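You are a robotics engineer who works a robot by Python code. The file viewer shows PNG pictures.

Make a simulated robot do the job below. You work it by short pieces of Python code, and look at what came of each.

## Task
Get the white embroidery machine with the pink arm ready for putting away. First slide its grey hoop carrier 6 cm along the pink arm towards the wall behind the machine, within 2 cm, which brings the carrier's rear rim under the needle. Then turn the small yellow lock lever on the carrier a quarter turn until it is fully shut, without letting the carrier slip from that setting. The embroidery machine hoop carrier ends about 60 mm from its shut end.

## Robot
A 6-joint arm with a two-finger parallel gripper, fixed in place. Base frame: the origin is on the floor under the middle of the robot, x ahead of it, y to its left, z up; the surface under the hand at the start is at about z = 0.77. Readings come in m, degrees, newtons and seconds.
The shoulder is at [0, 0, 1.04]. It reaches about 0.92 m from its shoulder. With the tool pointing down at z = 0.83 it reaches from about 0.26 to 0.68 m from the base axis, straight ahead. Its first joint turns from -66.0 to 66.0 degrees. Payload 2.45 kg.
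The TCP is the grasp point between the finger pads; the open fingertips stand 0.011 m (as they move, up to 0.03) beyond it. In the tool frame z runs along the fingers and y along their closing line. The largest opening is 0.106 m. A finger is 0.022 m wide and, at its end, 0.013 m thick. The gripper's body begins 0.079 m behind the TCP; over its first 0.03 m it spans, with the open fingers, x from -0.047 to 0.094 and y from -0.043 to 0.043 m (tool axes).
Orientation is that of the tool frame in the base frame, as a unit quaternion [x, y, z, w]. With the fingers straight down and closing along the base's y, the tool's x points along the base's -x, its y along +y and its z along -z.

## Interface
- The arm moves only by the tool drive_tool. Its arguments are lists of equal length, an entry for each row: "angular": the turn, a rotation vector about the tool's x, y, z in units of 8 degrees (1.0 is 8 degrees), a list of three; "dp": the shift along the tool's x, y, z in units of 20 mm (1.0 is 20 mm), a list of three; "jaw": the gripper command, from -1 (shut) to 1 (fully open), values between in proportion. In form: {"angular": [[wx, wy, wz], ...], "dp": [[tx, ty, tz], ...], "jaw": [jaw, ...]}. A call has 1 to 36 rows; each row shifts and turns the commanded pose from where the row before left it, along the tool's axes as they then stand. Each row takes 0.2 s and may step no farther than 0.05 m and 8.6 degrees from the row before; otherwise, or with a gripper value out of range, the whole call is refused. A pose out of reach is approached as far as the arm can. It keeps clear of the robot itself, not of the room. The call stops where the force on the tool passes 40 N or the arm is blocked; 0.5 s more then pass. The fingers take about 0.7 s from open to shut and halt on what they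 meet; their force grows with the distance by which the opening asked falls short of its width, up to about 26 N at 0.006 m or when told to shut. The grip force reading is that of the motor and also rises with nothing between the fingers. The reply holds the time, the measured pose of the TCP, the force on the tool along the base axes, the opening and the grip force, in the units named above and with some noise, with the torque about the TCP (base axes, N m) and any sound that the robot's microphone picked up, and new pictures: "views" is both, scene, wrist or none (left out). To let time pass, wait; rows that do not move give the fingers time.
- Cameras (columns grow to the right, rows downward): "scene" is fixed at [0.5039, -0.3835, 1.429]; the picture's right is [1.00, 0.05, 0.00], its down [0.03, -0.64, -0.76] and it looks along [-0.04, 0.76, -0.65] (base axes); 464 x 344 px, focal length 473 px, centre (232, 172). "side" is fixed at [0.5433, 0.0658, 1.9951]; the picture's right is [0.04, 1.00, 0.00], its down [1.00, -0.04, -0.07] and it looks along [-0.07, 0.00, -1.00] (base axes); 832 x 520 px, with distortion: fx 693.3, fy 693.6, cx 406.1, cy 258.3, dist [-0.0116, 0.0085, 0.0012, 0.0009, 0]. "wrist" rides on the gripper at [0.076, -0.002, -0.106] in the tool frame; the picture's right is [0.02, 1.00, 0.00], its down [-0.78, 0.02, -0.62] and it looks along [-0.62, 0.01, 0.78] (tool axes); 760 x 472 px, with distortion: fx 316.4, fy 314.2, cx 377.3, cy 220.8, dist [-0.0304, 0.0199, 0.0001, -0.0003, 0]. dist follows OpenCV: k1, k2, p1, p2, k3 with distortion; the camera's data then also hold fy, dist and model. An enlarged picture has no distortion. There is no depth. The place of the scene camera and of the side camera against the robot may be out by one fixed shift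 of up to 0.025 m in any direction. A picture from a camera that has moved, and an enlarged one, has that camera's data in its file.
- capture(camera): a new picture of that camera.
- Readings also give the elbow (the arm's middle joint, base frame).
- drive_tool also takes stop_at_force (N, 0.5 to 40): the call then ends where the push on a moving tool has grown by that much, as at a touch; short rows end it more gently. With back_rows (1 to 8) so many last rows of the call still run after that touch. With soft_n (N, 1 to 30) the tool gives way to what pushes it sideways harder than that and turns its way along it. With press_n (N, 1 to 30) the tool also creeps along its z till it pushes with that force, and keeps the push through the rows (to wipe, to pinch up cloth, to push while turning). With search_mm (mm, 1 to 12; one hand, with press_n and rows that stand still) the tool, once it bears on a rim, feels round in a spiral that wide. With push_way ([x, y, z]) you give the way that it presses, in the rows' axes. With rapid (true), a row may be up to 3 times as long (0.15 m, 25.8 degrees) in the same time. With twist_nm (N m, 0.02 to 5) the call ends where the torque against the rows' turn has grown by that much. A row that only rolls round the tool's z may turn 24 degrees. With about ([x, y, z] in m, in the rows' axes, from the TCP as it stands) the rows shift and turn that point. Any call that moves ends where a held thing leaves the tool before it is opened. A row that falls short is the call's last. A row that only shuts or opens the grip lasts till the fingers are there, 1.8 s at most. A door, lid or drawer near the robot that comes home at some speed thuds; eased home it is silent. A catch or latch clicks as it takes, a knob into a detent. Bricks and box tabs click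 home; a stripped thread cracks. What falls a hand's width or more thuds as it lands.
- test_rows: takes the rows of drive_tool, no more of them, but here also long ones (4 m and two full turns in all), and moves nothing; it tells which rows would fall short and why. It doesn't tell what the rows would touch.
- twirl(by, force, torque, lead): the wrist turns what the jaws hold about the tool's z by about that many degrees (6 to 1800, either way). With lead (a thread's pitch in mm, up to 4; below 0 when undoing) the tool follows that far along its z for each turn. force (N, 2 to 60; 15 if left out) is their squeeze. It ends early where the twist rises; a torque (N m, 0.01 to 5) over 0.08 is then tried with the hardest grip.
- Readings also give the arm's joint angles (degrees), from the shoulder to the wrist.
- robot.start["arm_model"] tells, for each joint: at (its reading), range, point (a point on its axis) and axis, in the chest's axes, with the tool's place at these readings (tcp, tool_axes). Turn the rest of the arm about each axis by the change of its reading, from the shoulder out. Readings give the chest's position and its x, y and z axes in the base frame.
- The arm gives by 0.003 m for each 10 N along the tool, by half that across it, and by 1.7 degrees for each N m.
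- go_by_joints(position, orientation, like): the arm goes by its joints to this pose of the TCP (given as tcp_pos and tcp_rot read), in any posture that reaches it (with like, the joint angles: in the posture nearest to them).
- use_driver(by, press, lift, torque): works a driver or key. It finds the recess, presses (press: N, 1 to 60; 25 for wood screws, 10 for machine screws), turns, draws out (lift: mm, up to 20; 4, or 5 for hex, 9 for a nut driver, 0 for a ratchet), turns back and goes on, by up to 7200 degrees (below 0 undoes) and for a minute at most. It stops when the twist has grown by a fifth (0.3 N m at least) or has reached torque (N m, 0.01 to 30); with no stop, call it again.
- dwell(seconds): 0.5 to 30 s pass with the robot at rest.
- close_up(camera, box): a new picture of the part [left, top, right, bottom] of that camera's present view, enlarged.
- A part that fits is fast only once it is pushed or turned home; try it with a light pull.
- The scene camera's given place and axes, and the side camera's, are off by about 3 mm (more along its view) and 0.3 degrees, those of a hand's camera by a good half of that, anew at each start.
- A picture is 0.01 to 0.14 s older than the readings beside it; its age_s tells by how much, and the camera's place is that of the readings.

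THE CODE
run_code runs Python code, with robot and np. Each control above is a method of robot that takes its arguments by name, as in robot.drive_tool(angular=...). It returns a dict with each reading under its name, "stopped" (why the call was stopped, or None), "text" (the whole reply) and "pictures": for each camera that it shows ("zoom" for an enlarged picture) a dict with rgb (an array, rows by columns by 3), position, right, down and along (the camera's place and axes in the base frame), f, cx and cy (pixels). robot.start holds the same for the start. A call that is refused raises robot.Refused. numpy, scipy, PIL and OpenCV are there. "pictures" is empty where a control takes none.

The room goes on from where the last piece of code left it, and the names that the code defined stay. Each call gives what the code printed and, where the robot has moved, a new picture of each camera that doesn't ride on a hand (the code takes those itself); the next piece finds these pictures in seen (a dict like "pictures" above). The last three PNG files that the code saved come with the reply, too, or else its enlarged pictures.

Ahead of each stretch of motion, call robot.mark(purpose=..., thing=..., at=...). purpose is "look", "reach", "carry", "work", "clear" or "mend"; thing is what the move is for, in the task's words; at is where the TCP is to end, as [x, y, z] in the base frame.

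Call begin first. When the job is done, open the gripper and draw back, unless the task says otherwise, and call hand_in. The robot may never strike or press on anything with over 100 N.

Request:
begin()

```text
The code runs in /workdir/runs/start0.
time: 0.0
tcp_pos: [0.4068, 0.1656, 1.0908]
tcp_rot: [0.0, 1.0, 0.0, 0.0]
wrist_force: [0.0, 0.3, 0.8]
wrist_torque: [-0.03, 0.02, 0.01]
finger_gap: 0.1059
grip_force: 0.2
joint angles: [-22.1, 9.8, 0.0, 95.9, 0.0, 90.0, 22.1]
elbow: [0.0497, 0.0217, 1.3487]
chest position: [-0.0003, -0.0007, 1.0404]
chest axes: [[1.0, 0.0, 0.0], [0.0, 1.0, 0.0], [0.0, 0.0, 1.0]]
at 0 s; pictures: scene, side
```

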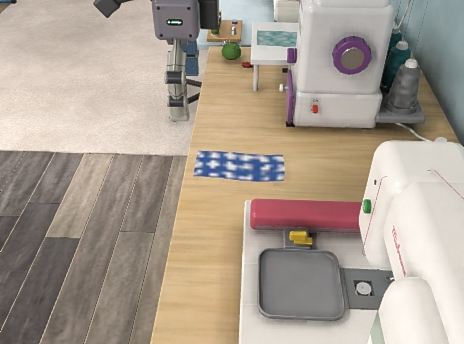

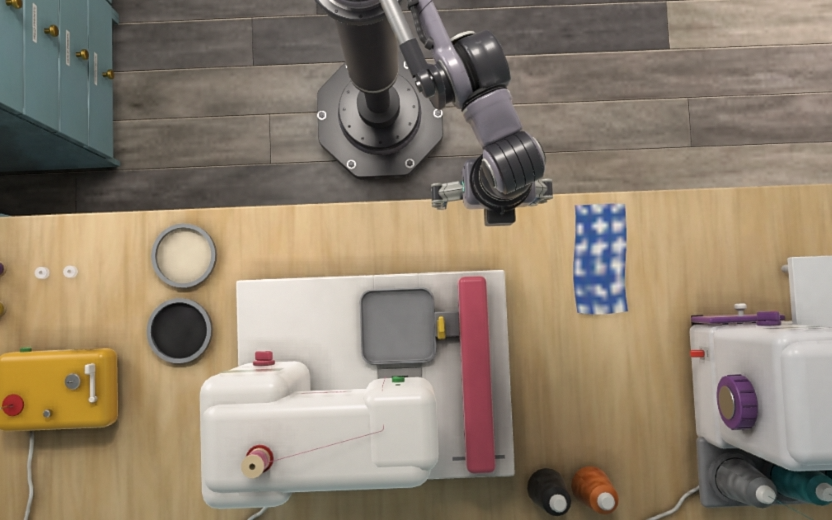

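```python
from PIL import Image
print(robot.start.keys())
print(robot.start['text'])
print(robot.start['arm_model'])
def sv(r,name,key='zoom'):
    p=r['pictures'][key]; Image.fromarray(p['rgb']).save(name); return p
z1=sv(robot.close_up(camera='side',box=[350,260,520,400]),'a.png')
z2=sv(robot.close_up(camera='scene',box=[240,190,400,330]),'b.png')
w0=sv(robot.capture(camera='wrist'),'c.png','wrist')
for p in (z1,z2,w0): print({k:(v if k!='rgb' else v.shape) for k,v in p.items()})
```

```text
dict_keys(['stopped', 'text', 'time', 'tcp_pos', 'tcp_rot', 'wrist_force', 'wrist_torque', 'finger_gap', 'grip_force', 'joint angles', 'elbow', 'chest position', 'chest axes', 'pictures', 'arm_model'])
time: 0.0
tcp_pos: [0.4068, 0.1656, 1.0908]
tcp_rot: [0.0, 1.0, 0.0, 0.0]
wrist_force: [0.0, 0.3, 0.8]
wrist_torque: [-0.03, 0.02, 0.01]
finger_gap: 0.1059
grip_force: 0.2
joint angles: [-22.1, 9.8, 0.0, 95.9, 0.0, 90.0, 22.1]
elbow: [0.0497, 0.0217, 1.3487]
chest position: [-0.0003, -0.0007, 1.0404]
chest axes: [[1.0, 0.0, 0.0], [0.0, 1.0, 0.0], [0.0, 0.0, 1.0]]
{'at': [-22.14, 9.83, 0.0, 95.88, -0.01, 89.98, 22.15], 'range': [[-64.0, 64.0], [-52.0, 84.0], [0.0, 0.0], [28.0, 167.0], [-164.0, 164.0], [-115.0, 115.0], [-172.0, 172.0]], 'point': [[0.0, 0.0, -0.115], [0.0, 0.0, 0.0], [0.0148, 0.006, 0.0922], [0.0494, 0.0201, 0.3074], [0.3147, 0.1281, 0.2779], [0.4073, 0.1658, 0.2779], [0.4074, 0.1658, 0.2139]], 'axis': [[0.0, 0.0, -1.0], [0.0, 0.0, 0.0], [0.0, 0.0, 0.0], [0.0, 0.0, 0.0], [0.9262, 0.377, 0.0], [-0.377, 0.9262, -0.0002], [0.0004, 0.0, -1.0]], 'slides': [False, False, False, False, False, False, False], 'tcp': [0.4074, 0.1658, 0.0519], 'tool_axes': [[-1.0, 0.0001, -0.0004], [0.0001, 1.0, 0.0], [0.0004, 0.0, -1.0]]}
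{'position': array([0.5433, 0.0658, 1.9951]), 'right': array([0.0416, 0.9991, 0.    ]), 'down': array([ 0.9968, -0.0415, -0.0681]), 'along': array([-0.0681,  0.0028, -0.9977]), 'f': 2567.0, 'cx': 309.1, 'cy': -6.2, 'age_s': 0.073, 'rgb': (518, 832, 3)}
{'position': array([ 0.5039, -0.3835,  1.429 ]), 'right': array([0.9989, 0.0466, 0.    ]), 'down': array([ 0.03  , -0.6445, -0.764 ]), 'along': array([-0.0356,  0.7631, -0.6452]), 'f': 1161.2, 'cx': 15.8, 'cy': -44.2, 'age_s': 0.094, 'rgb': (344, 464, 3)}
{'position': array([0.3317, 0.1653, 1.1961]), 'right': array([-2.100e-02,  9.998e-01,  3.000e-04]), 'down': array([0.7828, 0.0162, 0.622 ]), 'along': array([ 0.6219,  0.0133, -0.7829]), 'f': 316.4, 'cx': 377.3, 'cy': 220.8, 'fy': 314.2, 'dist': array([-0.0304,  0.0199,  0.0001, -0.0003,  0.    ]), 'model': 'radial', 'age_s': 0.093, 'rgb': (472, 760, 3)}
at 0 s; pictures: a.png, b.png, c.png
```

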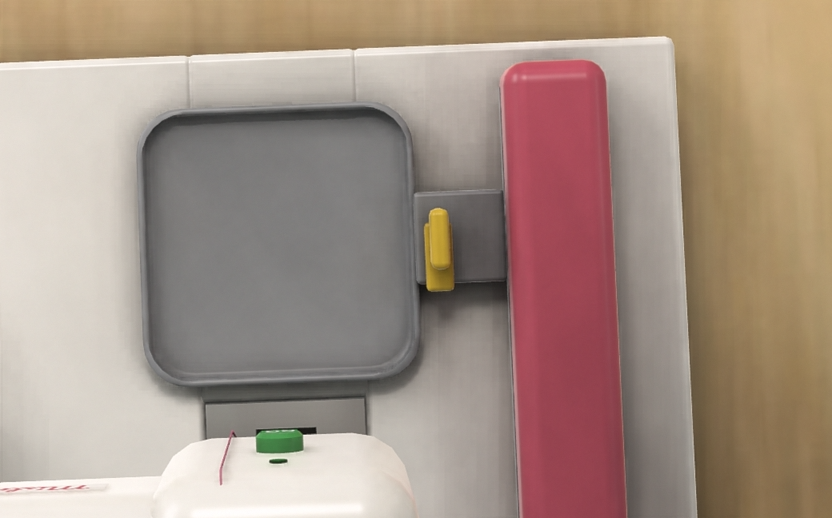

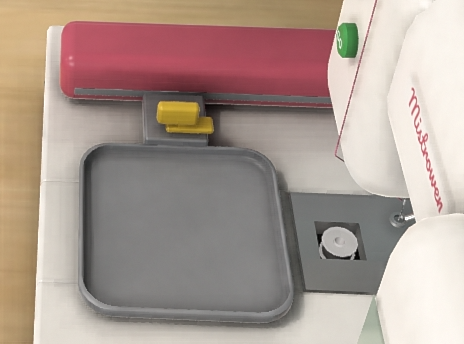

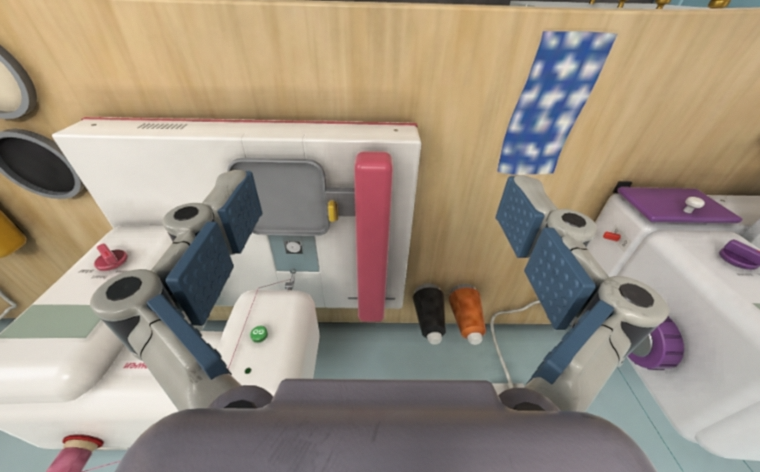

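```python
z1=sv(robot.close_up(camera='side',box=[405,300,485,350]),'a.png')
z2=sv(robot.close_up(camera='scene',box=[272,218,332,263]),'b.png')
z3=sv(robot.close_up(camera='wrist',box=[285,175,385,237]),'c.png')
for p in (z1,z2,z3): print({k:(v if k!='rgb' else v.shape) for k,v in p.items()})
```

```text
{'position': array([0.5433, 0.0658, 1.9951]), 'right': array([0.0416, 0.9991, 0.    ]), 'down': array([ 0.9968, -0.0415, -0.0681]), 'along': array([-0.0681,  0.0028, -0.9977]), 'f': 7195.8, 'cx': 12.3, 'cy': -432.8, 'age_s': 0.073, 'rgb': (518, 832, 3)}
{'position': array([ 0.5039, -0.3835,  1.429 ]), 'right': array([0.9989, 0.0466, 0.    ]), 'down': array([ 0.03  , -0.6445, -0.764 ]), 'along': array([-0.0356,  0.7631, -0.6452]), 'f': 3612.5, 'cx': -303.1, 'cy': -351.6, 'age_s': 0.094, 'rgb': (344, 464, 3)}
{'position': array([0.3317, 0.1653, 1.1961]), 'right': array([-2.100e-02,  9.998e-01,  3.000e-04]), 'down': array([0.7828, 0.0162, 0.622 ]), 'along': array([ 0.6219,  0.0133, -0.7829]), 'f': 2388.0, 'cx': 700.0, 'cy': 349.1, 'age_s': 0.093, 'rgb': (473, 760, 3)}
at 0 s; pictures: a.png, b.png, c.png
```

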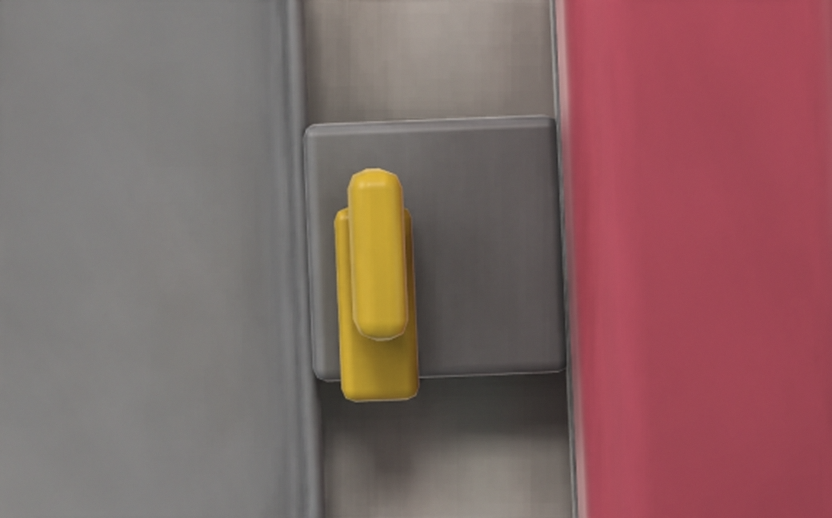

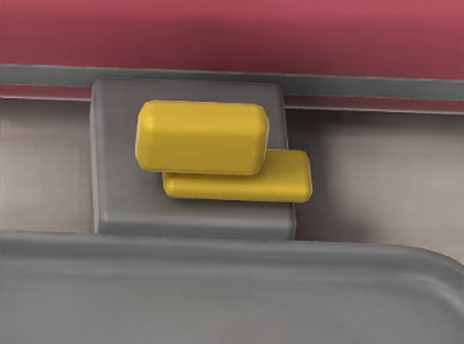

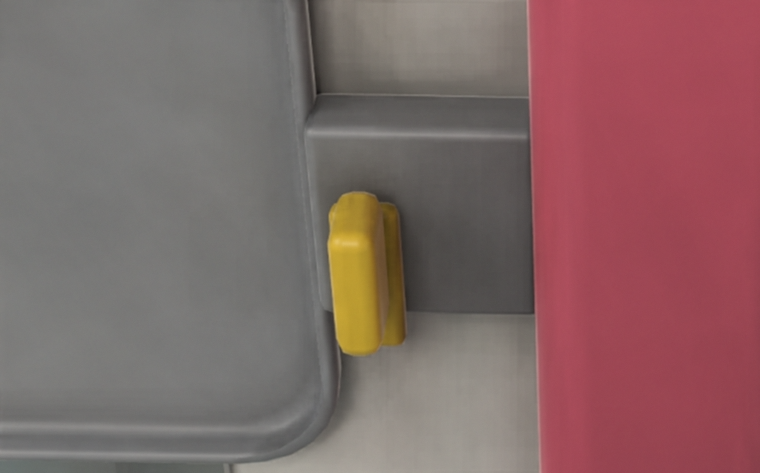

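```python
import cv2
from scipy.spatial.transform import Rotation as R
def ray(p,u,v):
    if 'dist' in p and p['dist'] is not None:
        K=np.array([[p['f'],0,p['cx']],[0,p.get('fy',p['f']),p['cy']],[0,0,1.]])
        x,y=cv2.undistortPoints(np.array([[[u,v]]],float),K,np.array(p['dist'],float))[0,0]
    else:
        x,y=(u-p['cx'])/p['f'],(v-p['cy'])/p['f']
    d=np.array(p['along'])+x*np.array(p['right'])+y*np.array(p['down'])
    return np.array(p['position'],float),d/np.linalg.norm(d)
def tri(*rs):
    A=np.zeros((3,3));b=np.zeros(3)
    for o,d in rs:
        M=np.eye(3)-np.outer(d,d);A+=M;b+=M@o
    X=np.linalg.solve(A,b)
    return X,[round(float(np.linalg.norm(np.cross(X-o,d))),4) for o,d in rs]
def onz(p,u,v,z):
    o,d=ray(p,u,v);return o+d*(z-o[2])/d[2]
np.set_printoptions(precision=4,suppress=True)
F={'wingtop':((378,254),(203,112),(354,297)),
'br_front_left':((309,129),(98,215),(309,133)),
'tongue_tip':((380,395),(306,168),(378,343))}
for k,(a,b,c) in F.items():
    print(k,tri(ray(z1,*a),ray(z2,*b)),tri(ray(z1,*a),ray(z3,*c)),tri(ray(z2,*b),ray(z3,*c)))
za=sv(robot.close_up(camera='side',box=[330,340,530,500]),'a.png')
zb=sv(robot.close_up(camera='scene',box=[300,130,464,330]),'b.png')
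zc=sv(robot.close_up(camera='wrist',box=[190,130,440,400]),'c.png')
```

```text
wingtop (array([0.5793, 0.1202, 0.8845]), [0.0038, 0.0038]) (array([0.5745, 0.1169, 0.8797]), [0.0042, 0.0042]) (array([0.5781, 0.1156, 0.8828]), [0.0064, 0.0064])
br_front_left (array([0.5597, 0.1115, 0.8619]), [0.0035, 0.0035]) (array([0.555 , 0.1082, 0.8603]), [0.0039, 0.0039]) (array([0.5586, 0.1067, 0.8618]), [0.0055, 0.0055])
tongue_tip (array([0.6017, 0.1202, 0.8688]), [0.0039, 0.0039]) (array([0.5971, 0.1174, 0.8632]), [0.0038, 0.0038]) (array([0.6009, 0.1164, 0.8662]), [0.0063, 0.0063])
at 0 s; pictures: a.png, b.png, c.png
```

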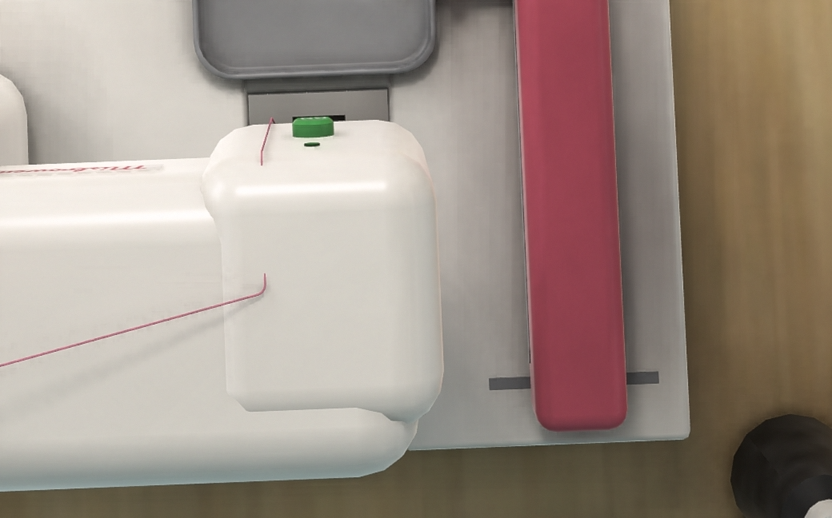

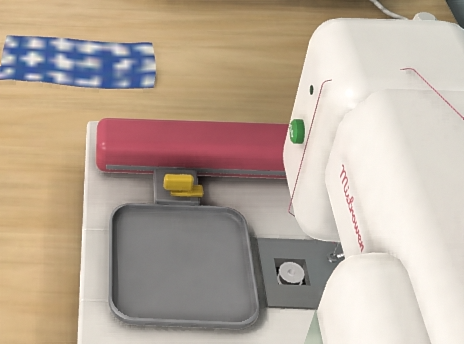

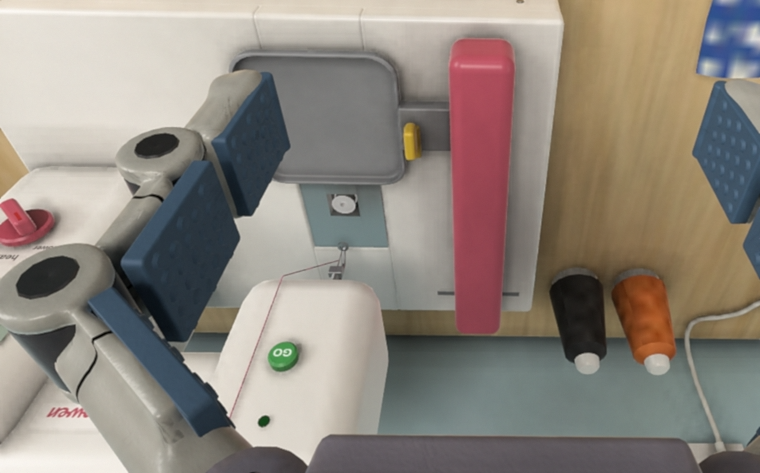

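```python
ga=sv(robot.close_up(camera='side',box=[420,140,570,235]),'a.png')
gb=sv(robot.close_up(camera='scene',box=[90,0,260,130]),'b.png')
gc=sv(robot.close_up(camera='side',box=[290,50,470,190]),'c.png')
```

```text
at 0 s; pictures: a.png, b.png, c.png
```

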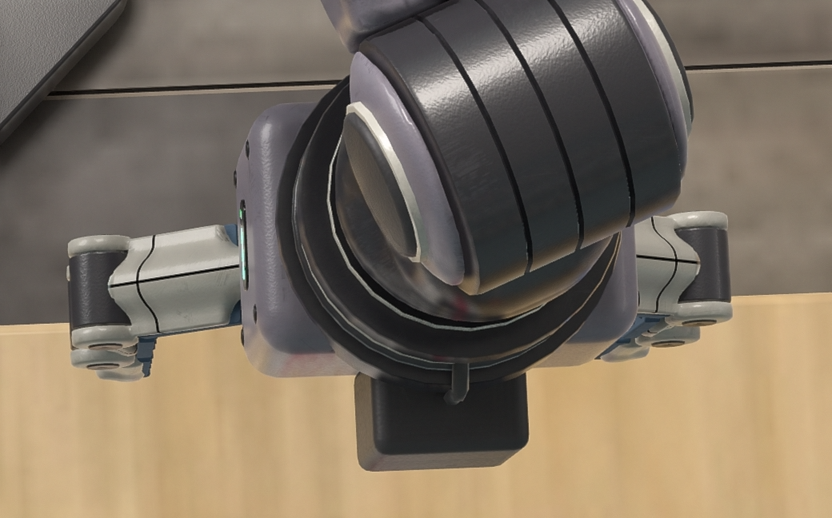

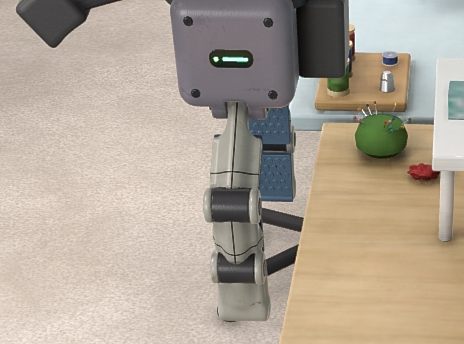

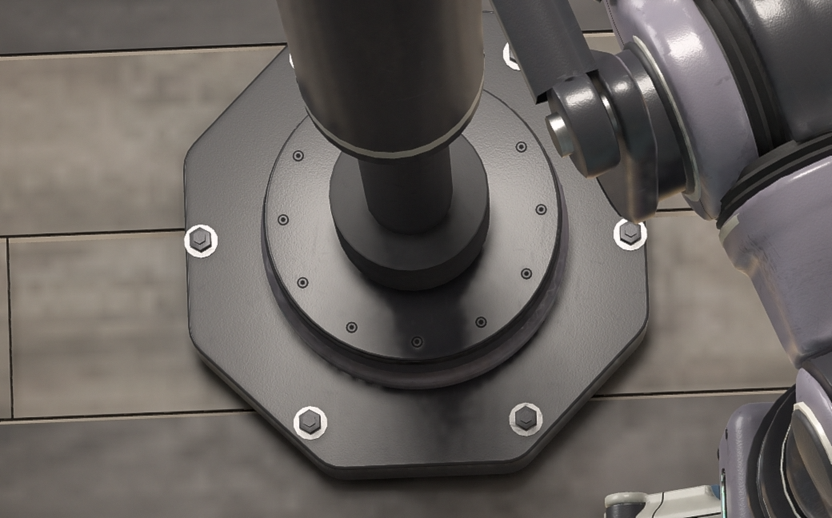

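```python
from scipy.optimize import least_squares
def proj(p,X,sh=np.zeros(3)):
    d=np.array(X,float)-np.array(p['position'])-sh
    z=d@p['along'];x=d@p['right']/z;y=d@p['down']/z
    if p.get('dist') is not None:
        k1,k2,p1,p2,k3=p['dist'];r2=x*x+y*y;s=1+k1*r2+k2*r2*r2+k3*r2**3
        x,y=x*s+2*p1*x*y+p2*(r2+2*x*x),y*s+p1*(r2+2*y*y)+2*p2*x*y
    return np.array([p['cx']+p['f']*x,p['cy']+p.get('fy',p['f'])*y])
print('base centre',onz(gc,415,236.5,0.02))
print('knuckles',onz(ga,95,290,1.145),onz(ga,705,264,1.145))
print('led',tri(ray(ga,243,245),ray(gb,231,59)))
print('knuckle',tri(ray(ga,95,290),ray(gb,233,205)))
S0=robot.start['pictures']['side'];C0=robot.start['pictures']['scene']
obs={'wingtop':[(z1,378,254),(z2,203,112),(z3,354,297)],
'br_fl':[(z1,309,129),(z2,98,215),(z3,309,133)],
'go':[(za,313,121),(zb,292,131),(zc,284,355)],
'led':[(za,312,145),(zb,312,90),(zc,264,421)],
'thread':[(za,272,120),(zb,290,213),(zc,283,276)],
'bobbin':[None,(zb,291,272),(zc,344,204)],
'needle':[None,(zb,333,259),(zc,343,247)],
'cloth1':[(S0,577,205),(C0,194,176),(w0,543,31)],
'cloth2':[(S0,626,204),(C0,198,151),(w0,617,33)],
'cloth3':[(S0,578,314),(C0,284,181),(w0,498,173)],
'cloth4':[(S0,628,312),(C0,284,156),(w0,553,174)],
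}
for k,o in obs.items():
    print(k,tri(*[ray(*a) for a in o if a]))
def res(x):
    out=[]
    for k,o in obs.items():
        rs=[]
        for i,a in enumerate(o):
            if a:
                oo,d=ray(*a); rs.append((oo+[x[:3],x[3:6],0][i],d))
        X,_=tri(*rs)
        w=0.4 if 'cloth' in k else 1
        for oo,d in rs: out+=list(w*np.cross(X-oo,d))
    # gripper anchor
    o1,d1=ray(ga,95,290);o2,d2=ray(gb,233,205)
    K,_=tri((o1+x[:3],d1),(o2+x[3:],d2))
    o3,d3=ray(ga,705,264);o3=o3+x[:3];K2=o3+d3*(K[2]-o3[2])/d3[2]
    out+=[K[0]-0.4068,K2[0]-0.4068,(K[1]+K2[1])/2-0.1656]
    out+=list(0.3*(x[:3]-x[3:]))
    return np.array(out)
s=least_squares(res,np.zeros(6));print(s.x,np.abs(s.fun).max());SH=s.x
for k,o in obs.items():
    print(k,tri(*[(ray(*a)[0]+[SH[:3],SH[3:],0][i],ray(*a)[1]) for i,a in enumerate(o) if a]))
```

```text
base centre [-0.0143  0.0123  0.02  ]
knuckles [0.4061 0.1086 1.145 ] [0.4059 0.2474 1.145 ]
led (array([0.4112, 0.1369, 1.2111]), [0.0027, 0.0027])
knuckle (array([0.4111, 0.1083, 1.1561]), [0.0033, 0.0033])
wingtop (array([0.5772, 0.1177, 0.8825]), [0.0035, 0.0066, 0.0069])
br_fl (array([0.5577, 0.1088, 0.8615]), [0.0034, 0.0057, 0.006])
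go (array([0.6449, 0.0482, 1.0096]), [0.0026, 0.0061, 0.006])
led (array([0.6509, 0.0475, 1.049 ]), [0.0031, 0.0072, 0.0072])
thread (array([0.6507, 0.0275, 0.9432]), [0.0033, 0.0069, 0.0066])
bobbin (array([0.674 , 0.0459, 0.8429]), [0.0062, 0.0062])
needle (array([0.7055, 0.0447, 0.8649]), [0.0056, 0.0056])
cloth1 (array([0.382 , 0.3699, 0.7732]), [0.0076, 0.0068, 0.0099])
cloth2 (array([0.3824, 0.46  , 0.7692]), [0.0058, 0.0066, 0.0093])
cloth3 (array([0.5733, 0.3625, 0.7736]), [0.0051, 0.0057, 0.0071])
cloth4 (array([0.5755, 0.4522, 0.7689]), [0.0063, 0.0073, 0.0073])
[-0.0004 -0.0086 -0.0101 -0.0075 -0.0064 -0.0082] 0.002113349084941296
wingtop (array([0.5753, 0.1123, 0.8772]), [0.0004, 0.0003, 0.0003])
br_fl (array([0.5559, 0.1033, 0.8557]), [0.0003, 0.0005, 0.0007])
go (array([0.6425, 0.0428, 1.0054]), [0.001, 0.0004, 0.0011])
led (array([0.6484, 0.0423, 1.0449]), [0.0007, 0.0008, 0.0007])
thread (array([0.6486, 0.0221, 0.9386]), [0.0006, 0.0005, 0.0003])
bobbin (array([0.6712, 0.0425, 0.8377]), [0.0001, 0.0001])
needle (array([0.7026, 0.0415, 0.86  ]), [0.0008, 0.0008])
cloth1 (array([0.3797, 0.3644, 0.7681]), [0.0027, 0.0011, 0.0027])
cloth2 (array([0.3802, 0.4526, 0.7669]), [0.0014, 0.0006, 0.0018])
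cloth3 (array([0.5704, 0.3561, 0.7705]), [0.0007, 0.0006, 0.0008])
cloth4 (array([0.5721, 0.4445, 0.7673]), [0.0022, 0.0018, 0.0005])
at 0 s; pictures: none, as the robot has not moved
```

```python
def cal(p):
    q=dict(p);pos=np.array(p['position'],float)
    if abs(pos[2]-1.9951)<1e-3: q['position']=pos+SH[:3]
    elif abs(pos[2]-1.429)<1e-3: q['position']=pos+SH[3:]
    return q
Z1,Z2,ZA,ZB,S,C,GA,GB=map(cal,(z1,z2,za,zb,S0,C0,ga,gb))
print('wing',[onz(Z1,*a,0.875) for a in [(375,169),(381,340),(350,255),(407,255)]])
print('tongue',[onz(Z1,*a,0.862) for a in [(335,210),(411,208),(341,401),(419,399)]])
print('bracket',[onz(Z1,*a,0.855) for a in [(304,124),(556,116),(313,381),(566,373)]])
print('pink',tri(ray(S,473,279),ray(zc,483,62)))
for z in (0.87,0.88): print('pink edges',[onz(ZA,*a,z) for a in [(517,5),(535,410),(609,5),(626,410)]])
print('pink wrist',[onz(zc,*a,0.875) for a in [(450,70),(456,325),(514,70),(501,325)]])
print('hoop',[onz(S,*a,0.85) for a in [(397,290),(399,365),(361,328),(436,326)]])
for z in (0.94,1.0,1.05,1.08):
    print(z,'head right side', onz(ZA,428,170,z),onz(ZA,438,240,z),onz(ZA,442,380,z),'front',onz(ZA,360,120,z))
def onx(p,u,v,x):
    o,d=ray(p,u,v);return o+d*(x-o[0])/d[0]
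def ony(p,u,v,y):
    o,d=ray(p,u,v);return o+d*(y-o[1])/d[1]
print([ony(zc,*a,0.088) for a in [(375,290),(382,310),(387,355),(380,430)]])
print('gripper',[ony(GB,*a,0.1656-0.04) for a in [(178,100),(296,100)]],[ony(GB,*a,0.1656-0.018) for a in [(300,76),(347,76),(18,18),(55,46),(88,14)]])
print([ony(GB,*a,0.1656-0.07) for a in [(205,205),(262,205),(212,268),(266,268)]],[ony(GB,*a,0.1656-0.06) for a in [(218,320),(268,320)]])
print([onz(GA,*a,1.2) for a in [(240,300),(638,280),(358,440),(528,430),(440,468)]])
print([onz(GA,*a,1.148) for a in [(68,290),(731,264)]])
zd=sv(robot.close_up(camera='wrist',box=[200,230,360,390]),'a.png')
ze=sv(robot.close_up(camera='scene',box=[335,250,415,320]),'b.png')
```

```text
wing [array([0.5621, 0.1122, 0.875 ]), array([0.5883, 0.1119, 0.875 ]), array([0.5751, 0.1078, 0.875 ]), array([0.5754, 0.1165, 0.875 ])]
tongue [array([0.5684, 0.1063, 0.862 ]), array([0.5686, 0.1182, 0.862 ]), array([0.5979, 0.1059, 0.862 ]), array([0.5981, 0.1181, 0.862 ])]
bracket [array([0.555 , 0.1024, 0.855 ]), array([0.5554, 0.1419, 0.855 ]), array([0.595, 0.102, 0.855]), array([0.5954, 0.1416, 0.855 ])]
pink (array([0.5048, 0.1657, 0.8762]), [0.0002, 0.0002])
pink edges [array([0.6037, 0.1426, 0.87  ]), array([0.8001, 0.1422, 0.87  ]), array([0.6056, 0.188 , 0.87  ]), array([0.802 , 0.1865, 0.87  ])]
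pink edges [array([0.6032, 0.1418, 0.88  ]), array([0.7978, 0.1414, 0.88  ]), array([0.605 , 0.1868, 0.88  ]), array([0.7997, 0.1853, 0.88  ])]
pink wrist [array([0.5118, 0.1436, 0.875 ]), array([0.7988, 0.1431, 0.875 ]), array([0.5109, 0.1863, 0.875 ]), array([0.7979, 0.1878, 0.875 ])]
hoop [array([0.5167, 0.0434, 0.85  ]), array([0.6383, 0.0417, 0.85  ]), array([ 0.576 , -0.0178,  0.85  ]), array([0.5779, 0.1045, 0.85  ])]
0.94 head right side [0.6736 0.0928 0.94  ] [0.7055 0.096  0.94  ] [0.7688 0.095  0.94  ] front [0.6495 0.0625 0.94  ]
1.0 head right side [0.6661 0.0907 1.    ] [0.6962 0.0937 1.    ] [0.7558 0.0928 1.    ] front [0.6434 0.0622 1.    ]
1.05 head right side [0.6598 0.089  1.05  ] [0.6884 0.0919 1.05  ] [0.745 0.091 1.05 ] front [0.6383 0.0619 1.05  ]
1.08 head right side [0.6561 0.088  1.08  ] [0.6838 0.0908 1.08  ] [0.7385 0.0899 1.08  ] front [0.6352 0.0618 1.08  ]
[array([0.6619, 0.088 , 0.9398]), array([0.6993, 0.088 , 0.9303]), array([0.7524, 0.088 , 0.9374]), array([0.7743, 0.088 , 0.9902])]
gripper [array([0.3823, 0.1256, 1.1855]), array([0.4344, 0.1256, 1.1866])] [array([0.4341, 0.1476, 1.1881]), array([0.4553, 0.1476, 1.1885]), array([0.3103, 0.1476, 1.2122]), array([0.3247, 0.1476, 1.1998]), array([0.3419, 0.1476, 1.2146])]
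[array([0.3957, 0.0956, 1.1507]), array([0.4209, 0.0956, 1.1514]), array([0.396 , 0.0956, 1.1186]), array([0.4207, 0.0956, 1.1194])] [array([0.3942, 0.1056, 1.0835]), array([0.4184, 0.1056, 1.0842])]
[array([0.4195, 0.127 , 1.2   ]), array([0.4188, 0.2106, 1.2   ]), array([0.4501, 0.1503, 1.2   ]), array([0.4494, 0.1859, 1.2   ]), array([0.4567, 0.1671, 1.2   ])]
[array([0.4075, 0.0933, 1.148 ]), array([0.4078, 0.2418, 1.148 ])]
at 0 s; pictures: a.png, b.png
```

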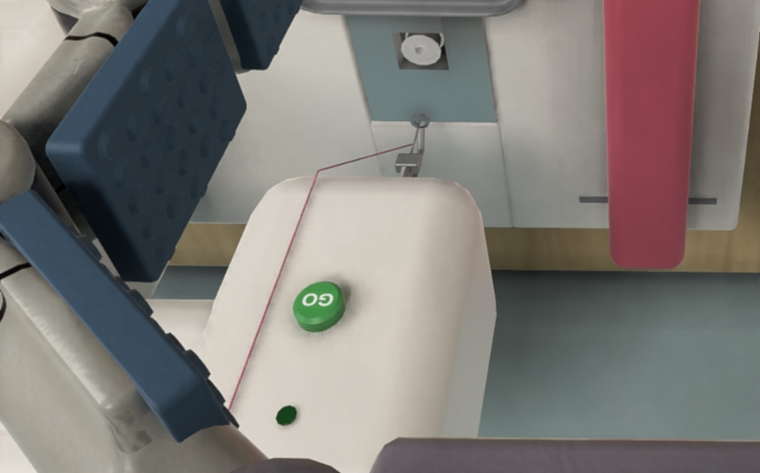

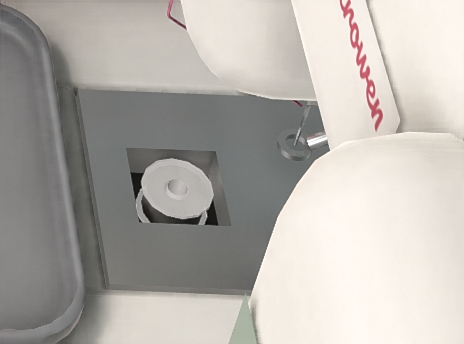

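```python
def box(x0,x1,y0,y1,z0,z1,n=9):
    return np.array(np.meshgrid(np.linspace(x0,x1,n),np.linspace(y0,y1,n),np.linspace(z0,z1,n))).reshape(3,-1).T
G=np.vstack([box(-.028,.028,-.044,.044,-.16,-.079),box(-.05,-.026,-.02,.02,-.16,-.092),box(.03,.1,-.045,.045,-.15,-.1),box(-.014,.014,-.05,.05,-.08,-.02),box(-.045,.045,-.045,.045,-.27,-.15)])
def sdhead(P,r=0.018):
    c=np.array([(0.646+0.79)/2,0.0425,(0.92+1.10)/2]);h=np.array([(0.79-0.646)/2,0.051,0.09])-r
    q=np.abs(P-c)-h
    return np.linalg.norm(np.maximum(q,0),axis=1)+np.minimum(q.max(1),0)-r
R0=R.from_quat([0,1,0,0])
def ori(th,yaw=0): return R.from_euler('z',yaw,degrees=True)*R.from_euler('y',-th,degrees=True)*R0
print(ori(25).as_matrix())
for th in (0,15,20,25,30):
    out=[]
    for yaw in (10,0,-15,-30,-45,-60,-75,-90,-97):
        Rr=ori(th,yaw);tip=np.array([0.6355,0.112,0.867])+R.from_euler('z',yaw,degrees=True).apply([0.002,0,0])
        tcp=tip-Rr.apply([0,0,0.03]);out.append(sdhead(tcp+Rr.apply(G)).min())
    print(th,np.array(out))
def rows_for(p0,r0,poses):
    A=[];D=[];p=np.array(p0,float);r=r0
    for q,rq in poses:
        D.append((r.inv().apply(np.array(q)-p)/0.02).tolist());A.append((np.degrees((r.inv()*rq).as_rotvec())/8).tolist());p=np.array(q);r=rq
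    return A,D
st=robot.start
for th in (22,25):
    def P(x,yaw,dz=0):
        Rr=ori(th,yaw);return (np.array([x,0.112,0.867+dz])-Rr.apply([0,0,0.03]),Rr)
    A,D=rows_for(st['tcp_pos'],R.from_quat(st['tcp_rot']),[P(0.565,0,0.04),P(0.577,0),P(0.637,0)]+[P(0.637,y) for y in (-15,-30,-45,-60,-75,-90,-97)])
    print(robot.test_rows(angular=A,dp=D,jaw=[0]*len(A))['text'])
```

```text
[[-0.9063  0.      0.4226]
 [ 0.      1.      0.    ]
 [-0.4226  0.     -0.9063]]
0 [-0.0214 -0.0265 -0.0262 -0.0245 -0.0218 -0.0215 -0.0223 -0.0285 -0.0284]
15 [0.002  0.0012 0.0019 0.0063 0.0092 0.0092 0.006  0.0017 0.001 ]
20 [0.0074 0.0089 0.0127 0.0178 0.0207 0.0206 0.0174 0.0125 0.0105]
25 [0.014  0.0187 0.024  0.0292 0.0322 0.0321 0.0289 0.0236 0.0211]
30 [0.0189 0.0265 0.0342 0.0399 0.0428 0.0427 0.0396 0.0337 0.0281]
every row is in reach
every row is in reach
at 0 s; pictures: scene, side
```

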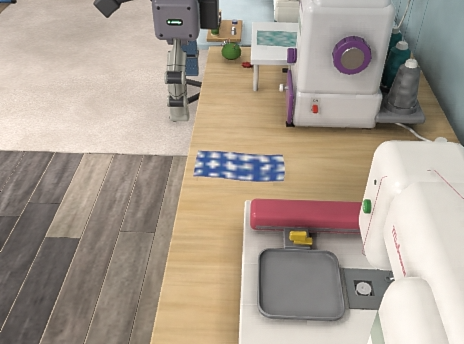

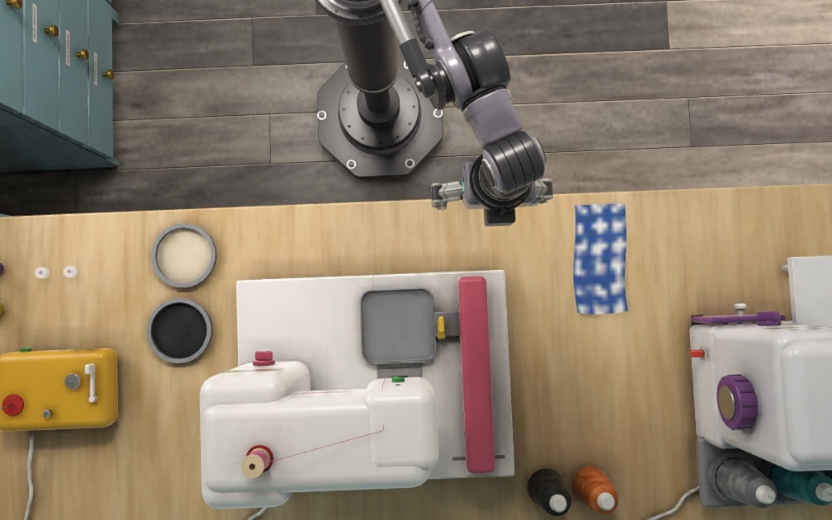

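```python
TH=24
Rg=ori(TH)
def jw(g): return g/0.106*2-1
tip=np.array([0.577,0.1122,0.867]);grasp=tip-Rg.apply([0,0,0.03]);pre=grasp-Rg.apply([0,0,0.04])
p0=np.array(st['tcp_pos']);r0=R.from_quat(st['tcp_rot'])
N=12;poses=[];J=[]
ctrl=pre-Rg.apply([0,0,0.06])
for i in range(1,N+1):
    t=i/N;s_=t*t*(3-2*t)
    poses.append(((1-s_)**2*p0+2*s_*(1-s_)*ctrl+s_*s_*pre,ori(TH*s_)));J.append(1+(jw(0.027)-1)*min(1,t*1.25))
A,D=rows_for(p0,r0,poses)
robot.mark(purpose='reach',thing='yellow lock lever on the grey hoop carrier',at=pre.tolist())
r=robot.drive_tool(angular=A,dp=D,jaw=J,views='wrist');print(r['text'],pre)
cmd=poses[-1]
w1=sv(r,'a.png','wrist')
y2=cal(sv(robot.close_up(camera='scene',box=[235,170,355,260]),'b.png'))
u,v=proj(w1,[0.5753,0.1123,0.877]);print(u,v)
y3=sv(robot.close_up(camera='wrist',box=[260,90,500,240]),'c.png')
```

```text
time: 2.9
tcp_pos: [0.5495, 0.1124, 0.9341]
tcp_rot: [0.0, 0.978, 0.001, 0.207]
wrist_force: [-0.2, 0.7, -0.3]
wrist_torque: [0.02, 0.0, 0.03]
finger_gap: 0.0271
grip_force: 0.0
joint angles: [-13.7, 27.5, 0.0, 128.0, -5.9, 66.7, 14.8]
elbow: [0.1378, 0.0352, 1.3157]
joints allow a turn about the tool's z of: [150.0, -180.0]
chest position: [-0.0003, -0.0007, 1.0404]
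chest axes: [[1.0, 0.0, 0.0], [0.0, 1.0, 0.0], [0.0, 0.0, 1.0]] [0.5485 0.1122 0.9309]
377.23949700684034 143.7508777922795
at 3 s; pictures: scene, side, a.png, b.png, c.png
```

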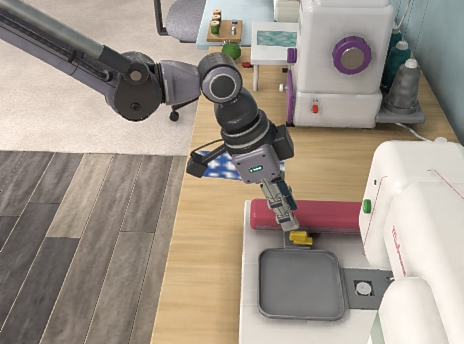

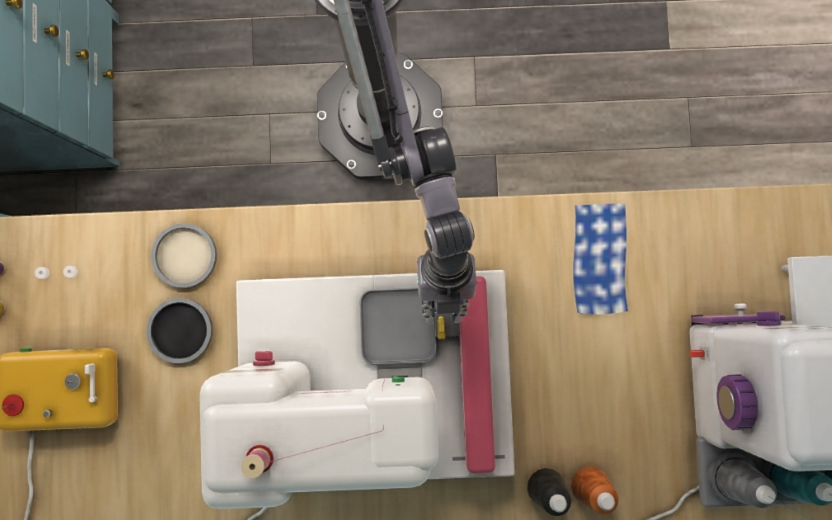

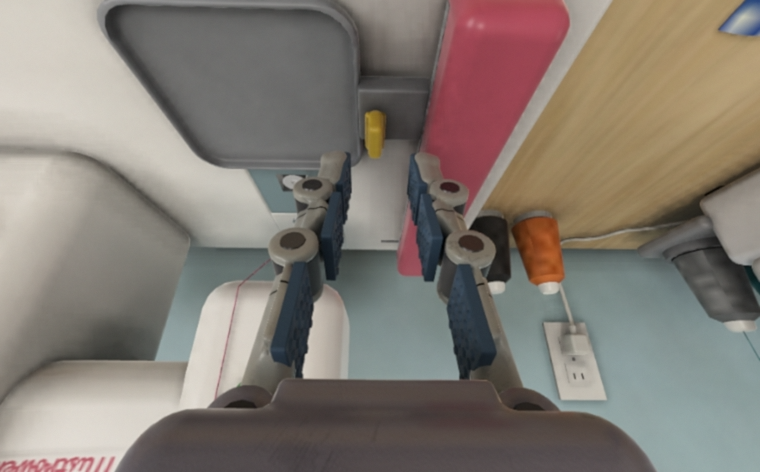

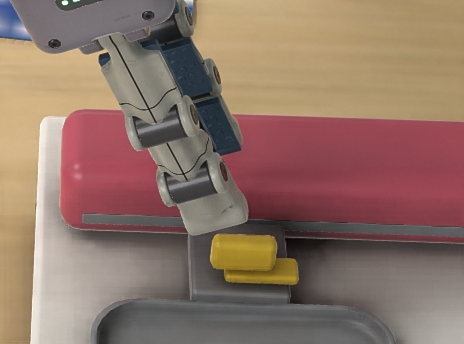

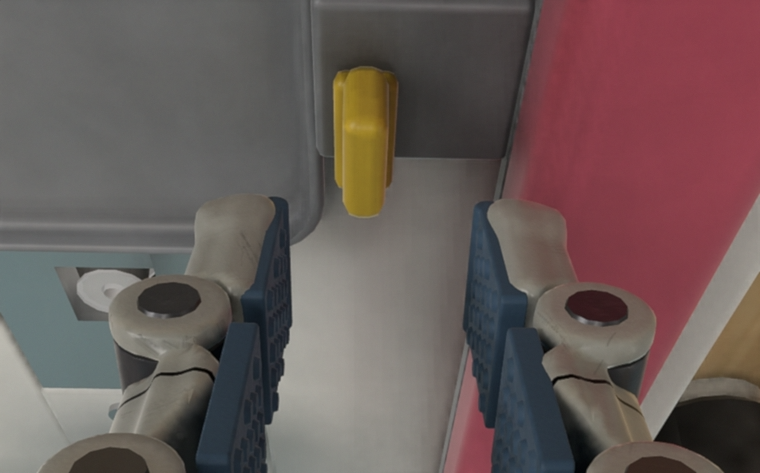

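```python
print(w1['position'],y3['position'])
c=robot.capture(camera='wrist');print(c['text'])
tp=np.array(c.get('tcp_pos',r['tcp_pos']));tr=R.from_quat(c.get('tcp_rot',r['tcp_rot']))
def totool(X): return tr.inv().apply(X-tp)
# pad tip corners: find depth with gap .0271
for a,b in [((288,200),(476,204)),((265,291),(502,295)),((291,322),(463,326))]:
    o,d1=ray(y3,*a);_,d2=ray(y3,*b)
    k=0.0271/np.linalg.norm(d2/(d2@y3['along'])-d1/(d1@y3['along']))
    print(totool(o+k*d1/(d1@y3['along'])),totool(o+k*d2/(d2@y3['along'])))
print('scene tips',[totool(ony(y2,*a,0.1124-0.0245)) for a in [(190,235),(246,222)]],totool(ony(y2,241,151,0.1124+0.0135)))
print('wingtop',tri(ray(y3,364,171),ray(z3,354,297)),tri(ray(y3,364,171),ray(Z2,203,112)),tri(ray(y3,364,171),ray(Z1,378,254)))
print('wing ends',onz(y3,364,124,0.876),onz(y3,363,216,0.876))
print('tongue',[onz(y3,*a,0.860) for a in [(333,80),(398,80),(335,186),(392,186)]])
print('bracket',tri(ray(y3,318,5),ray(z3,309,133)),tri(ray(y3,318,5),ray(Z1,309,129)),onz(y3,500,157,0.855))
```

```text
[0.4373 0.1102 0.9986] [0.4373 0.1102 0.9986]
taken
[ 0.012  -0.0125  0.0253] [0.0122 0.0146 0.025 ]
[ 0.0171 -0.0127 -0.008 ] [ 0.0174  0.0144 -0.0082]
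[-0.0091 -0.0126  0.0254] [-0.0089  0.0145  0.025 ]
scene tips [array([ 0.0105, -0.0246,  0.0269]), array([-0.0118, -0.0245,  0.0277])] [-0.0122  0.0135  0.0275]
wingtop (array([0.5773, 0.1115, 0.8748]), [0.0006, 0.0006]) (array([0.5752, 0.1113, 0.8777]), [0.0005, 0.0005]) (array([0.575 , 0.1115, 0.8773]), [0.0005, 0.0005])
wing ends [0.5646 0.1109 0.876 ] [0.5894 0.1111 0.876 ]
tongue [array([0.5701, 0.105 , 0.86  ]), array([0.5697, 0.117 , 0.86  ]), array([0.5995, 0.1051, 0.86  ]), array([0.5991, 0.1172, 0.86  ])]
bracket (array([0.5591, 0.1027, 0.8527]), [0.0006, 0.0006]) (array([0.5557, 0.1028, 0.8573]), [0.0003, 0.0003]) [0.5951 0.1398 0.855 ]
at 3 s; pictures: none, as the robot has not moved
```

```python
tip=np.array([0.5775,0.1106,0.8665]);grasp=tip-Rg.apply([0,0,0.028])
poses=[(cmd[0]+(grasp-cmd[0])*s_,Rg) for s_ in (0.2,0.45,0.7,0.88,0.97,1.0)]
A,D=rows_for(*cmd,poses)
robot.mark(purpose='reach',thing='yellow lock lever on the grey hoop carrier',at=grasp.tolist())
r=robot.drive_tool(angular=A,dp=D,jaw=[jw(0.022)]*len(A),stop_at_force=6,views='wrist');print(r['text'],grasp)
cmd=poses[-1]
y2=cal(sv(robot.close_up(camera='scene',box=[255,195,345,263]),'b.png'))
y3=sv(robot.close_up(camera='wrist',box=[280,110,480,235]),'c.png')
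```

```text
time: 5.0
tcp_pos: [0.5653, 0.1118, 0.8953]
tcp_rot: [-0.001, 0.978, 0.001, 0.207]
wrist_force: [-0.9, 0.2, 0.3]
wrist_torque: [0.0, 0.02, -0.03]
finger_gap: 0.0223
grip_force: 0.0
joint angles: [-13.1, 34.4, 0.0, 133.0, -5.6, 66.6, 14.2]
elbow: [0.1731, 0.0377, 1.2967]
joints allow a turn about the tool's z of: [150.0, -180.0]
chest position: [-0.0003, -0.0007, 1.0404]
chest axes: [[1.0, 0.0, 0.0], [0.0, 1.0, 0.0], [0.0, 0.0, 1.0]] [0.5661 0.1106 0.8921]
at 5 s; pictures: scene, side, b.png, c.png
```

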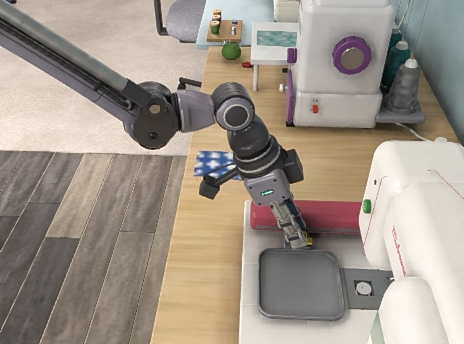

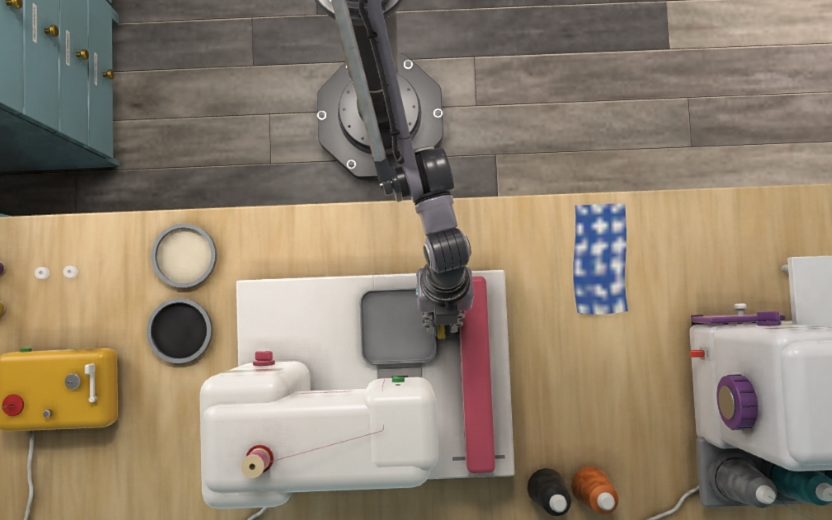

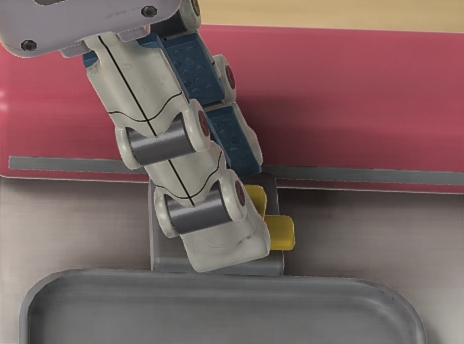

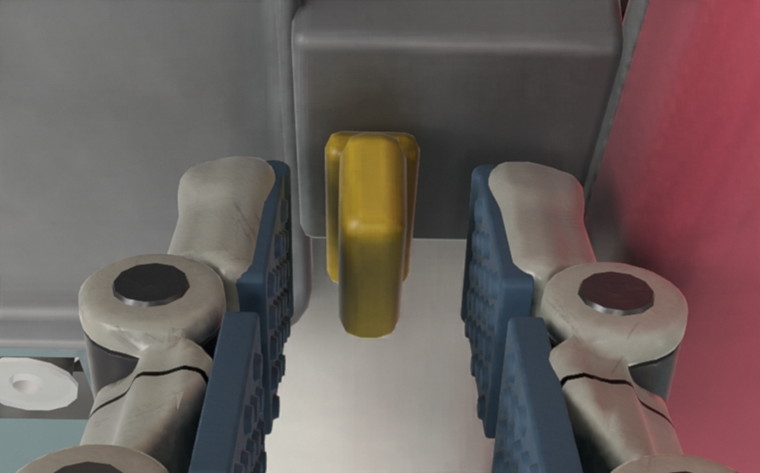

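```python
tp=np.array(r['tcp_pos']);tr=R.from_quat(r['tcp_rot'])
for a,b in [((290,164),(473,168)),((292,316),(461,319))]:
    o,d1=ray(y3,*a);_,d2=ray(y3,*b)
    k=0.0223/np.linalg.norm(d2/(d2@y3['along'])-d1/(d1@y3['along']))
    print(o+k*d1/(d1@y3['along']),o+k*d2/(d2@y3['along']),totool(o+k*d1/(d1@y3['along'])))
print('wingtop',tri(ray(y3,370,282),ray(z3,354,297)),tri(ray(y3,370,282),ray(Z1,378,254)))
print('wing ends',onz(y3,372,222,0.875),onz(y3,369,337,0.875),'wing bottom',onx(y3,373,137,0.5645),'tongue',onx(y3,332,148,0.5695),onx(y3,335,132,0.5695))
print('scene tips',[ony(y2,*a,0.1118-0.022) for a in [(195,272),(268,254)]])
```

```text
[0.5671 0.1018 0.8658] [0.5668 0.1241 0.8661] [ 0.0103 -0.0101  0.0277]
[0.5857 0.1017 0.8758] [0.5854 0.124  0.876 ] [-0.0108 -0.0102  0.0261]
wingtop (array([0.5754, 0.1121, 0.877 ]), [0.0004, 0.0004]) (array([0.575 , 0.1119, 0.8774]), [0.0001, 0.0001])
wing ends [0.5661 0.1118 0.875 ] [0.592 0.112 0.875] wing bottom [0.5645 0.1118 0.8635] tongue [0.5695 0.1068 0.8611] [0.5695 0.1071 0.8585]
scene tips [array([0.5669, 0.0898, 0.8653]), array([0.5879, 0.0898, 0.8746])]
at 5 s; pictures: none, as the robot has not moved
```

```python
d=np.array([0.0015,-0.001,-0.0025])
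poses=[(cmd[0]+d,Rg)]*4
A,D=rows_for(*cmd,poses)
robot.mark(purpose='reach',thing='yellow lock lever on the grey hoop carrier',at=(tp+d).tolist())
r=robot.drive_tool(angular=A,dp=D,jaw=[jw(0.018),jw(0.013),-1,-1],views='wrist');print(r['text'])
cmd=poses[-1]
y2=cal(sv(robot.close_up(camera='scene',box=[255,195,345,263]),'b.png'))
y3=sv(robot.close_up(camera='wrist',box=[280,110,480,235]),'c.png')
```

```text
time: 6.1
tcp_pos: [0.5673, 0.1099, 0.8915]
tcp_rot: [0.0, 0.978, 0.001, 0.207]
wrist_force: [-0.4, 0.1, -0.3]
mean force: [-0.11, -0.1, 0.1]
wrist_torque: [0.01, 0.05, 0.0]
finger_gap: 0.0119
grip_force: 25.8
joint angles: [-12.9, 35.0, 0.0, 133.4, -5.5, 66.6, 13.9]
elbow: [0.1729, 0.0416, 1.2935]
joints allow a turn about the tool's z of: [150.0, -180.0]
chest position: [-0.0003, -0.0007, 1.0404]
chest axes: [[1.0, 0.0, 0.0], [0.0, 1.0, 0.0], [0.0, 0.0, 1.0]]
at 6 s; pictures: scene, side, b.png, c.png
```

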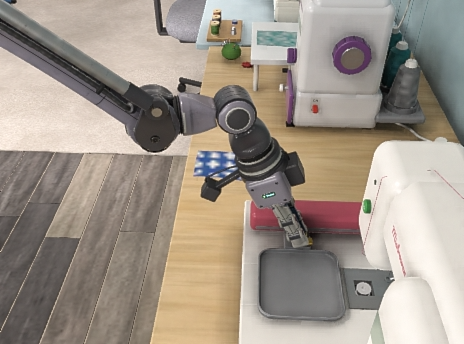

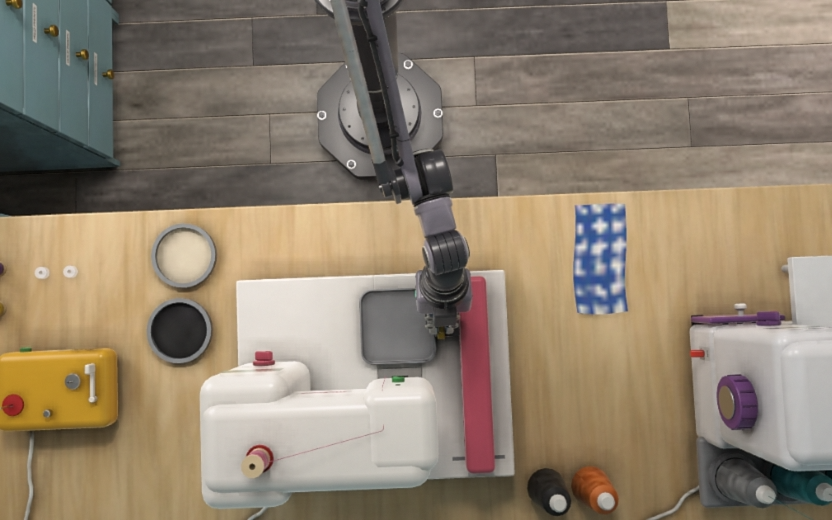

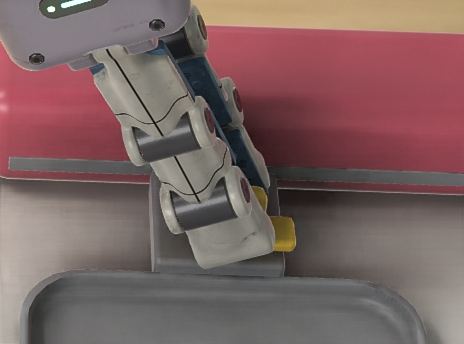

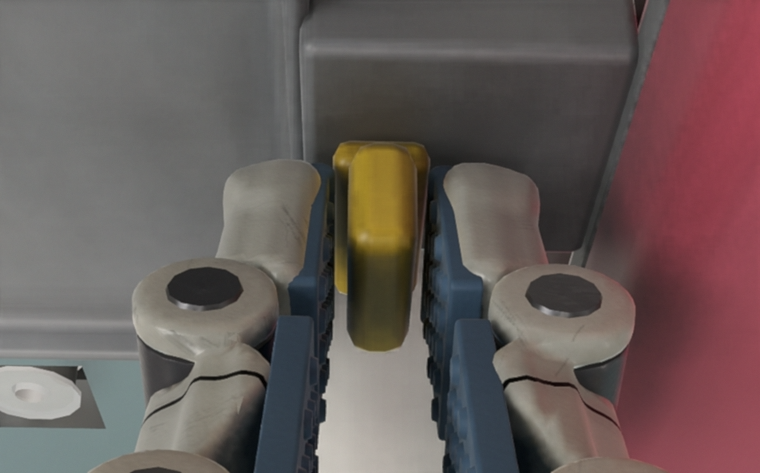

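```python
tp=np.array(r['tcp_pos']);tr=R.from_quat(r['tcp_rot'])
print('tongue side',ony(Z2,280,182,0.1063),ony(Z2,280,202,0.1068),'wing',ony(Z2,205,174,0.1088),ony(Z2,205,125,0.1083),ony(Z2,205,101,0.1158))
for a,b in [((332,166),(431,168))]:
    o,d1=ray(y3,*a);_,d2=ray(y3,*b)
    k=0.0119/np.linalg.norm(d2/(d2@y3['along'])-d1/(d1@y3['along']))
    print(o+k*d1/(d1@y3['along']),totool(o+k*d1/(d1@y3['along'])))
for L in (0.028,0.03): print(tp+tr.apply([0.011,0,L]))
```

```text
tongue side [0.592  0.1063 0.8638] [0.5927 0.1068 0.8572] wing [0.5771 0.1088 0.8627] [0.5757 0.1083 0.8779] [0.5762 0.1158 0.8769]
[0.5679 0.1042 0.8637] [ 0.0107 -0.0058  0.0256]
[0.5686 0.11   0.8614]
[0.5694 0.11   0.8596]
at 6 s; pictures: none, as the robot has not moved
```

```python
d=np.array([-0.0003,0,0.003])
poses=[(cmd[0],Rg)]+[(cmd[0]+d,Rg)]*5
A,D=rows_for(*cmd,poses)
robot.mark(purpose='mend',thing='yellow lock lever on the grey hoop carrier',at=(tp+d).tolist())
r=robot.drive_tool(angular=A,dp=D,jaw=[jw(0.016)]*3+[-1]*3,views='wrist');print(r['text'])
cmd=poses[-1]
y2=cal(sv(robot.close_up(camera='scene',box=[255,195,345,263]),'b.png'))
y3=sv(robot.close_up(camera='wrist',box=[280,110,480,235]),'c.png')
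```

```text
time: 8.2
tcp_pos: [0.567, 0.1086, 0.895]
tcp_rot: [-0.001, 0.978, 0.001, 0.207]
wrist_force: [0.1, 0.1, 1.8]
mean force: [0.24, -0.17, 1.15]
wrist_torque: [0.01, -0.01, 0.03]
finger_gap: 0.0079
grip_force: 25.6
joint angles: [-12.9, 34.6, 0.0, 132.8, -5.5, 66.6, 13.9]
elbow: [0.173, 0.0407, 1.2966]
joints allow a turn about the tool's z of: [150.0, -180.0]
chest position: [-0.0003, -0.0007, 1.0404]
chest axes: [[1.0, 0.0, 0.0], [0.0, 1.0, 0.0], [0.0, 0.0, 1.0]]
at 8 s; pictures: scene, side, b.png, c.png
```

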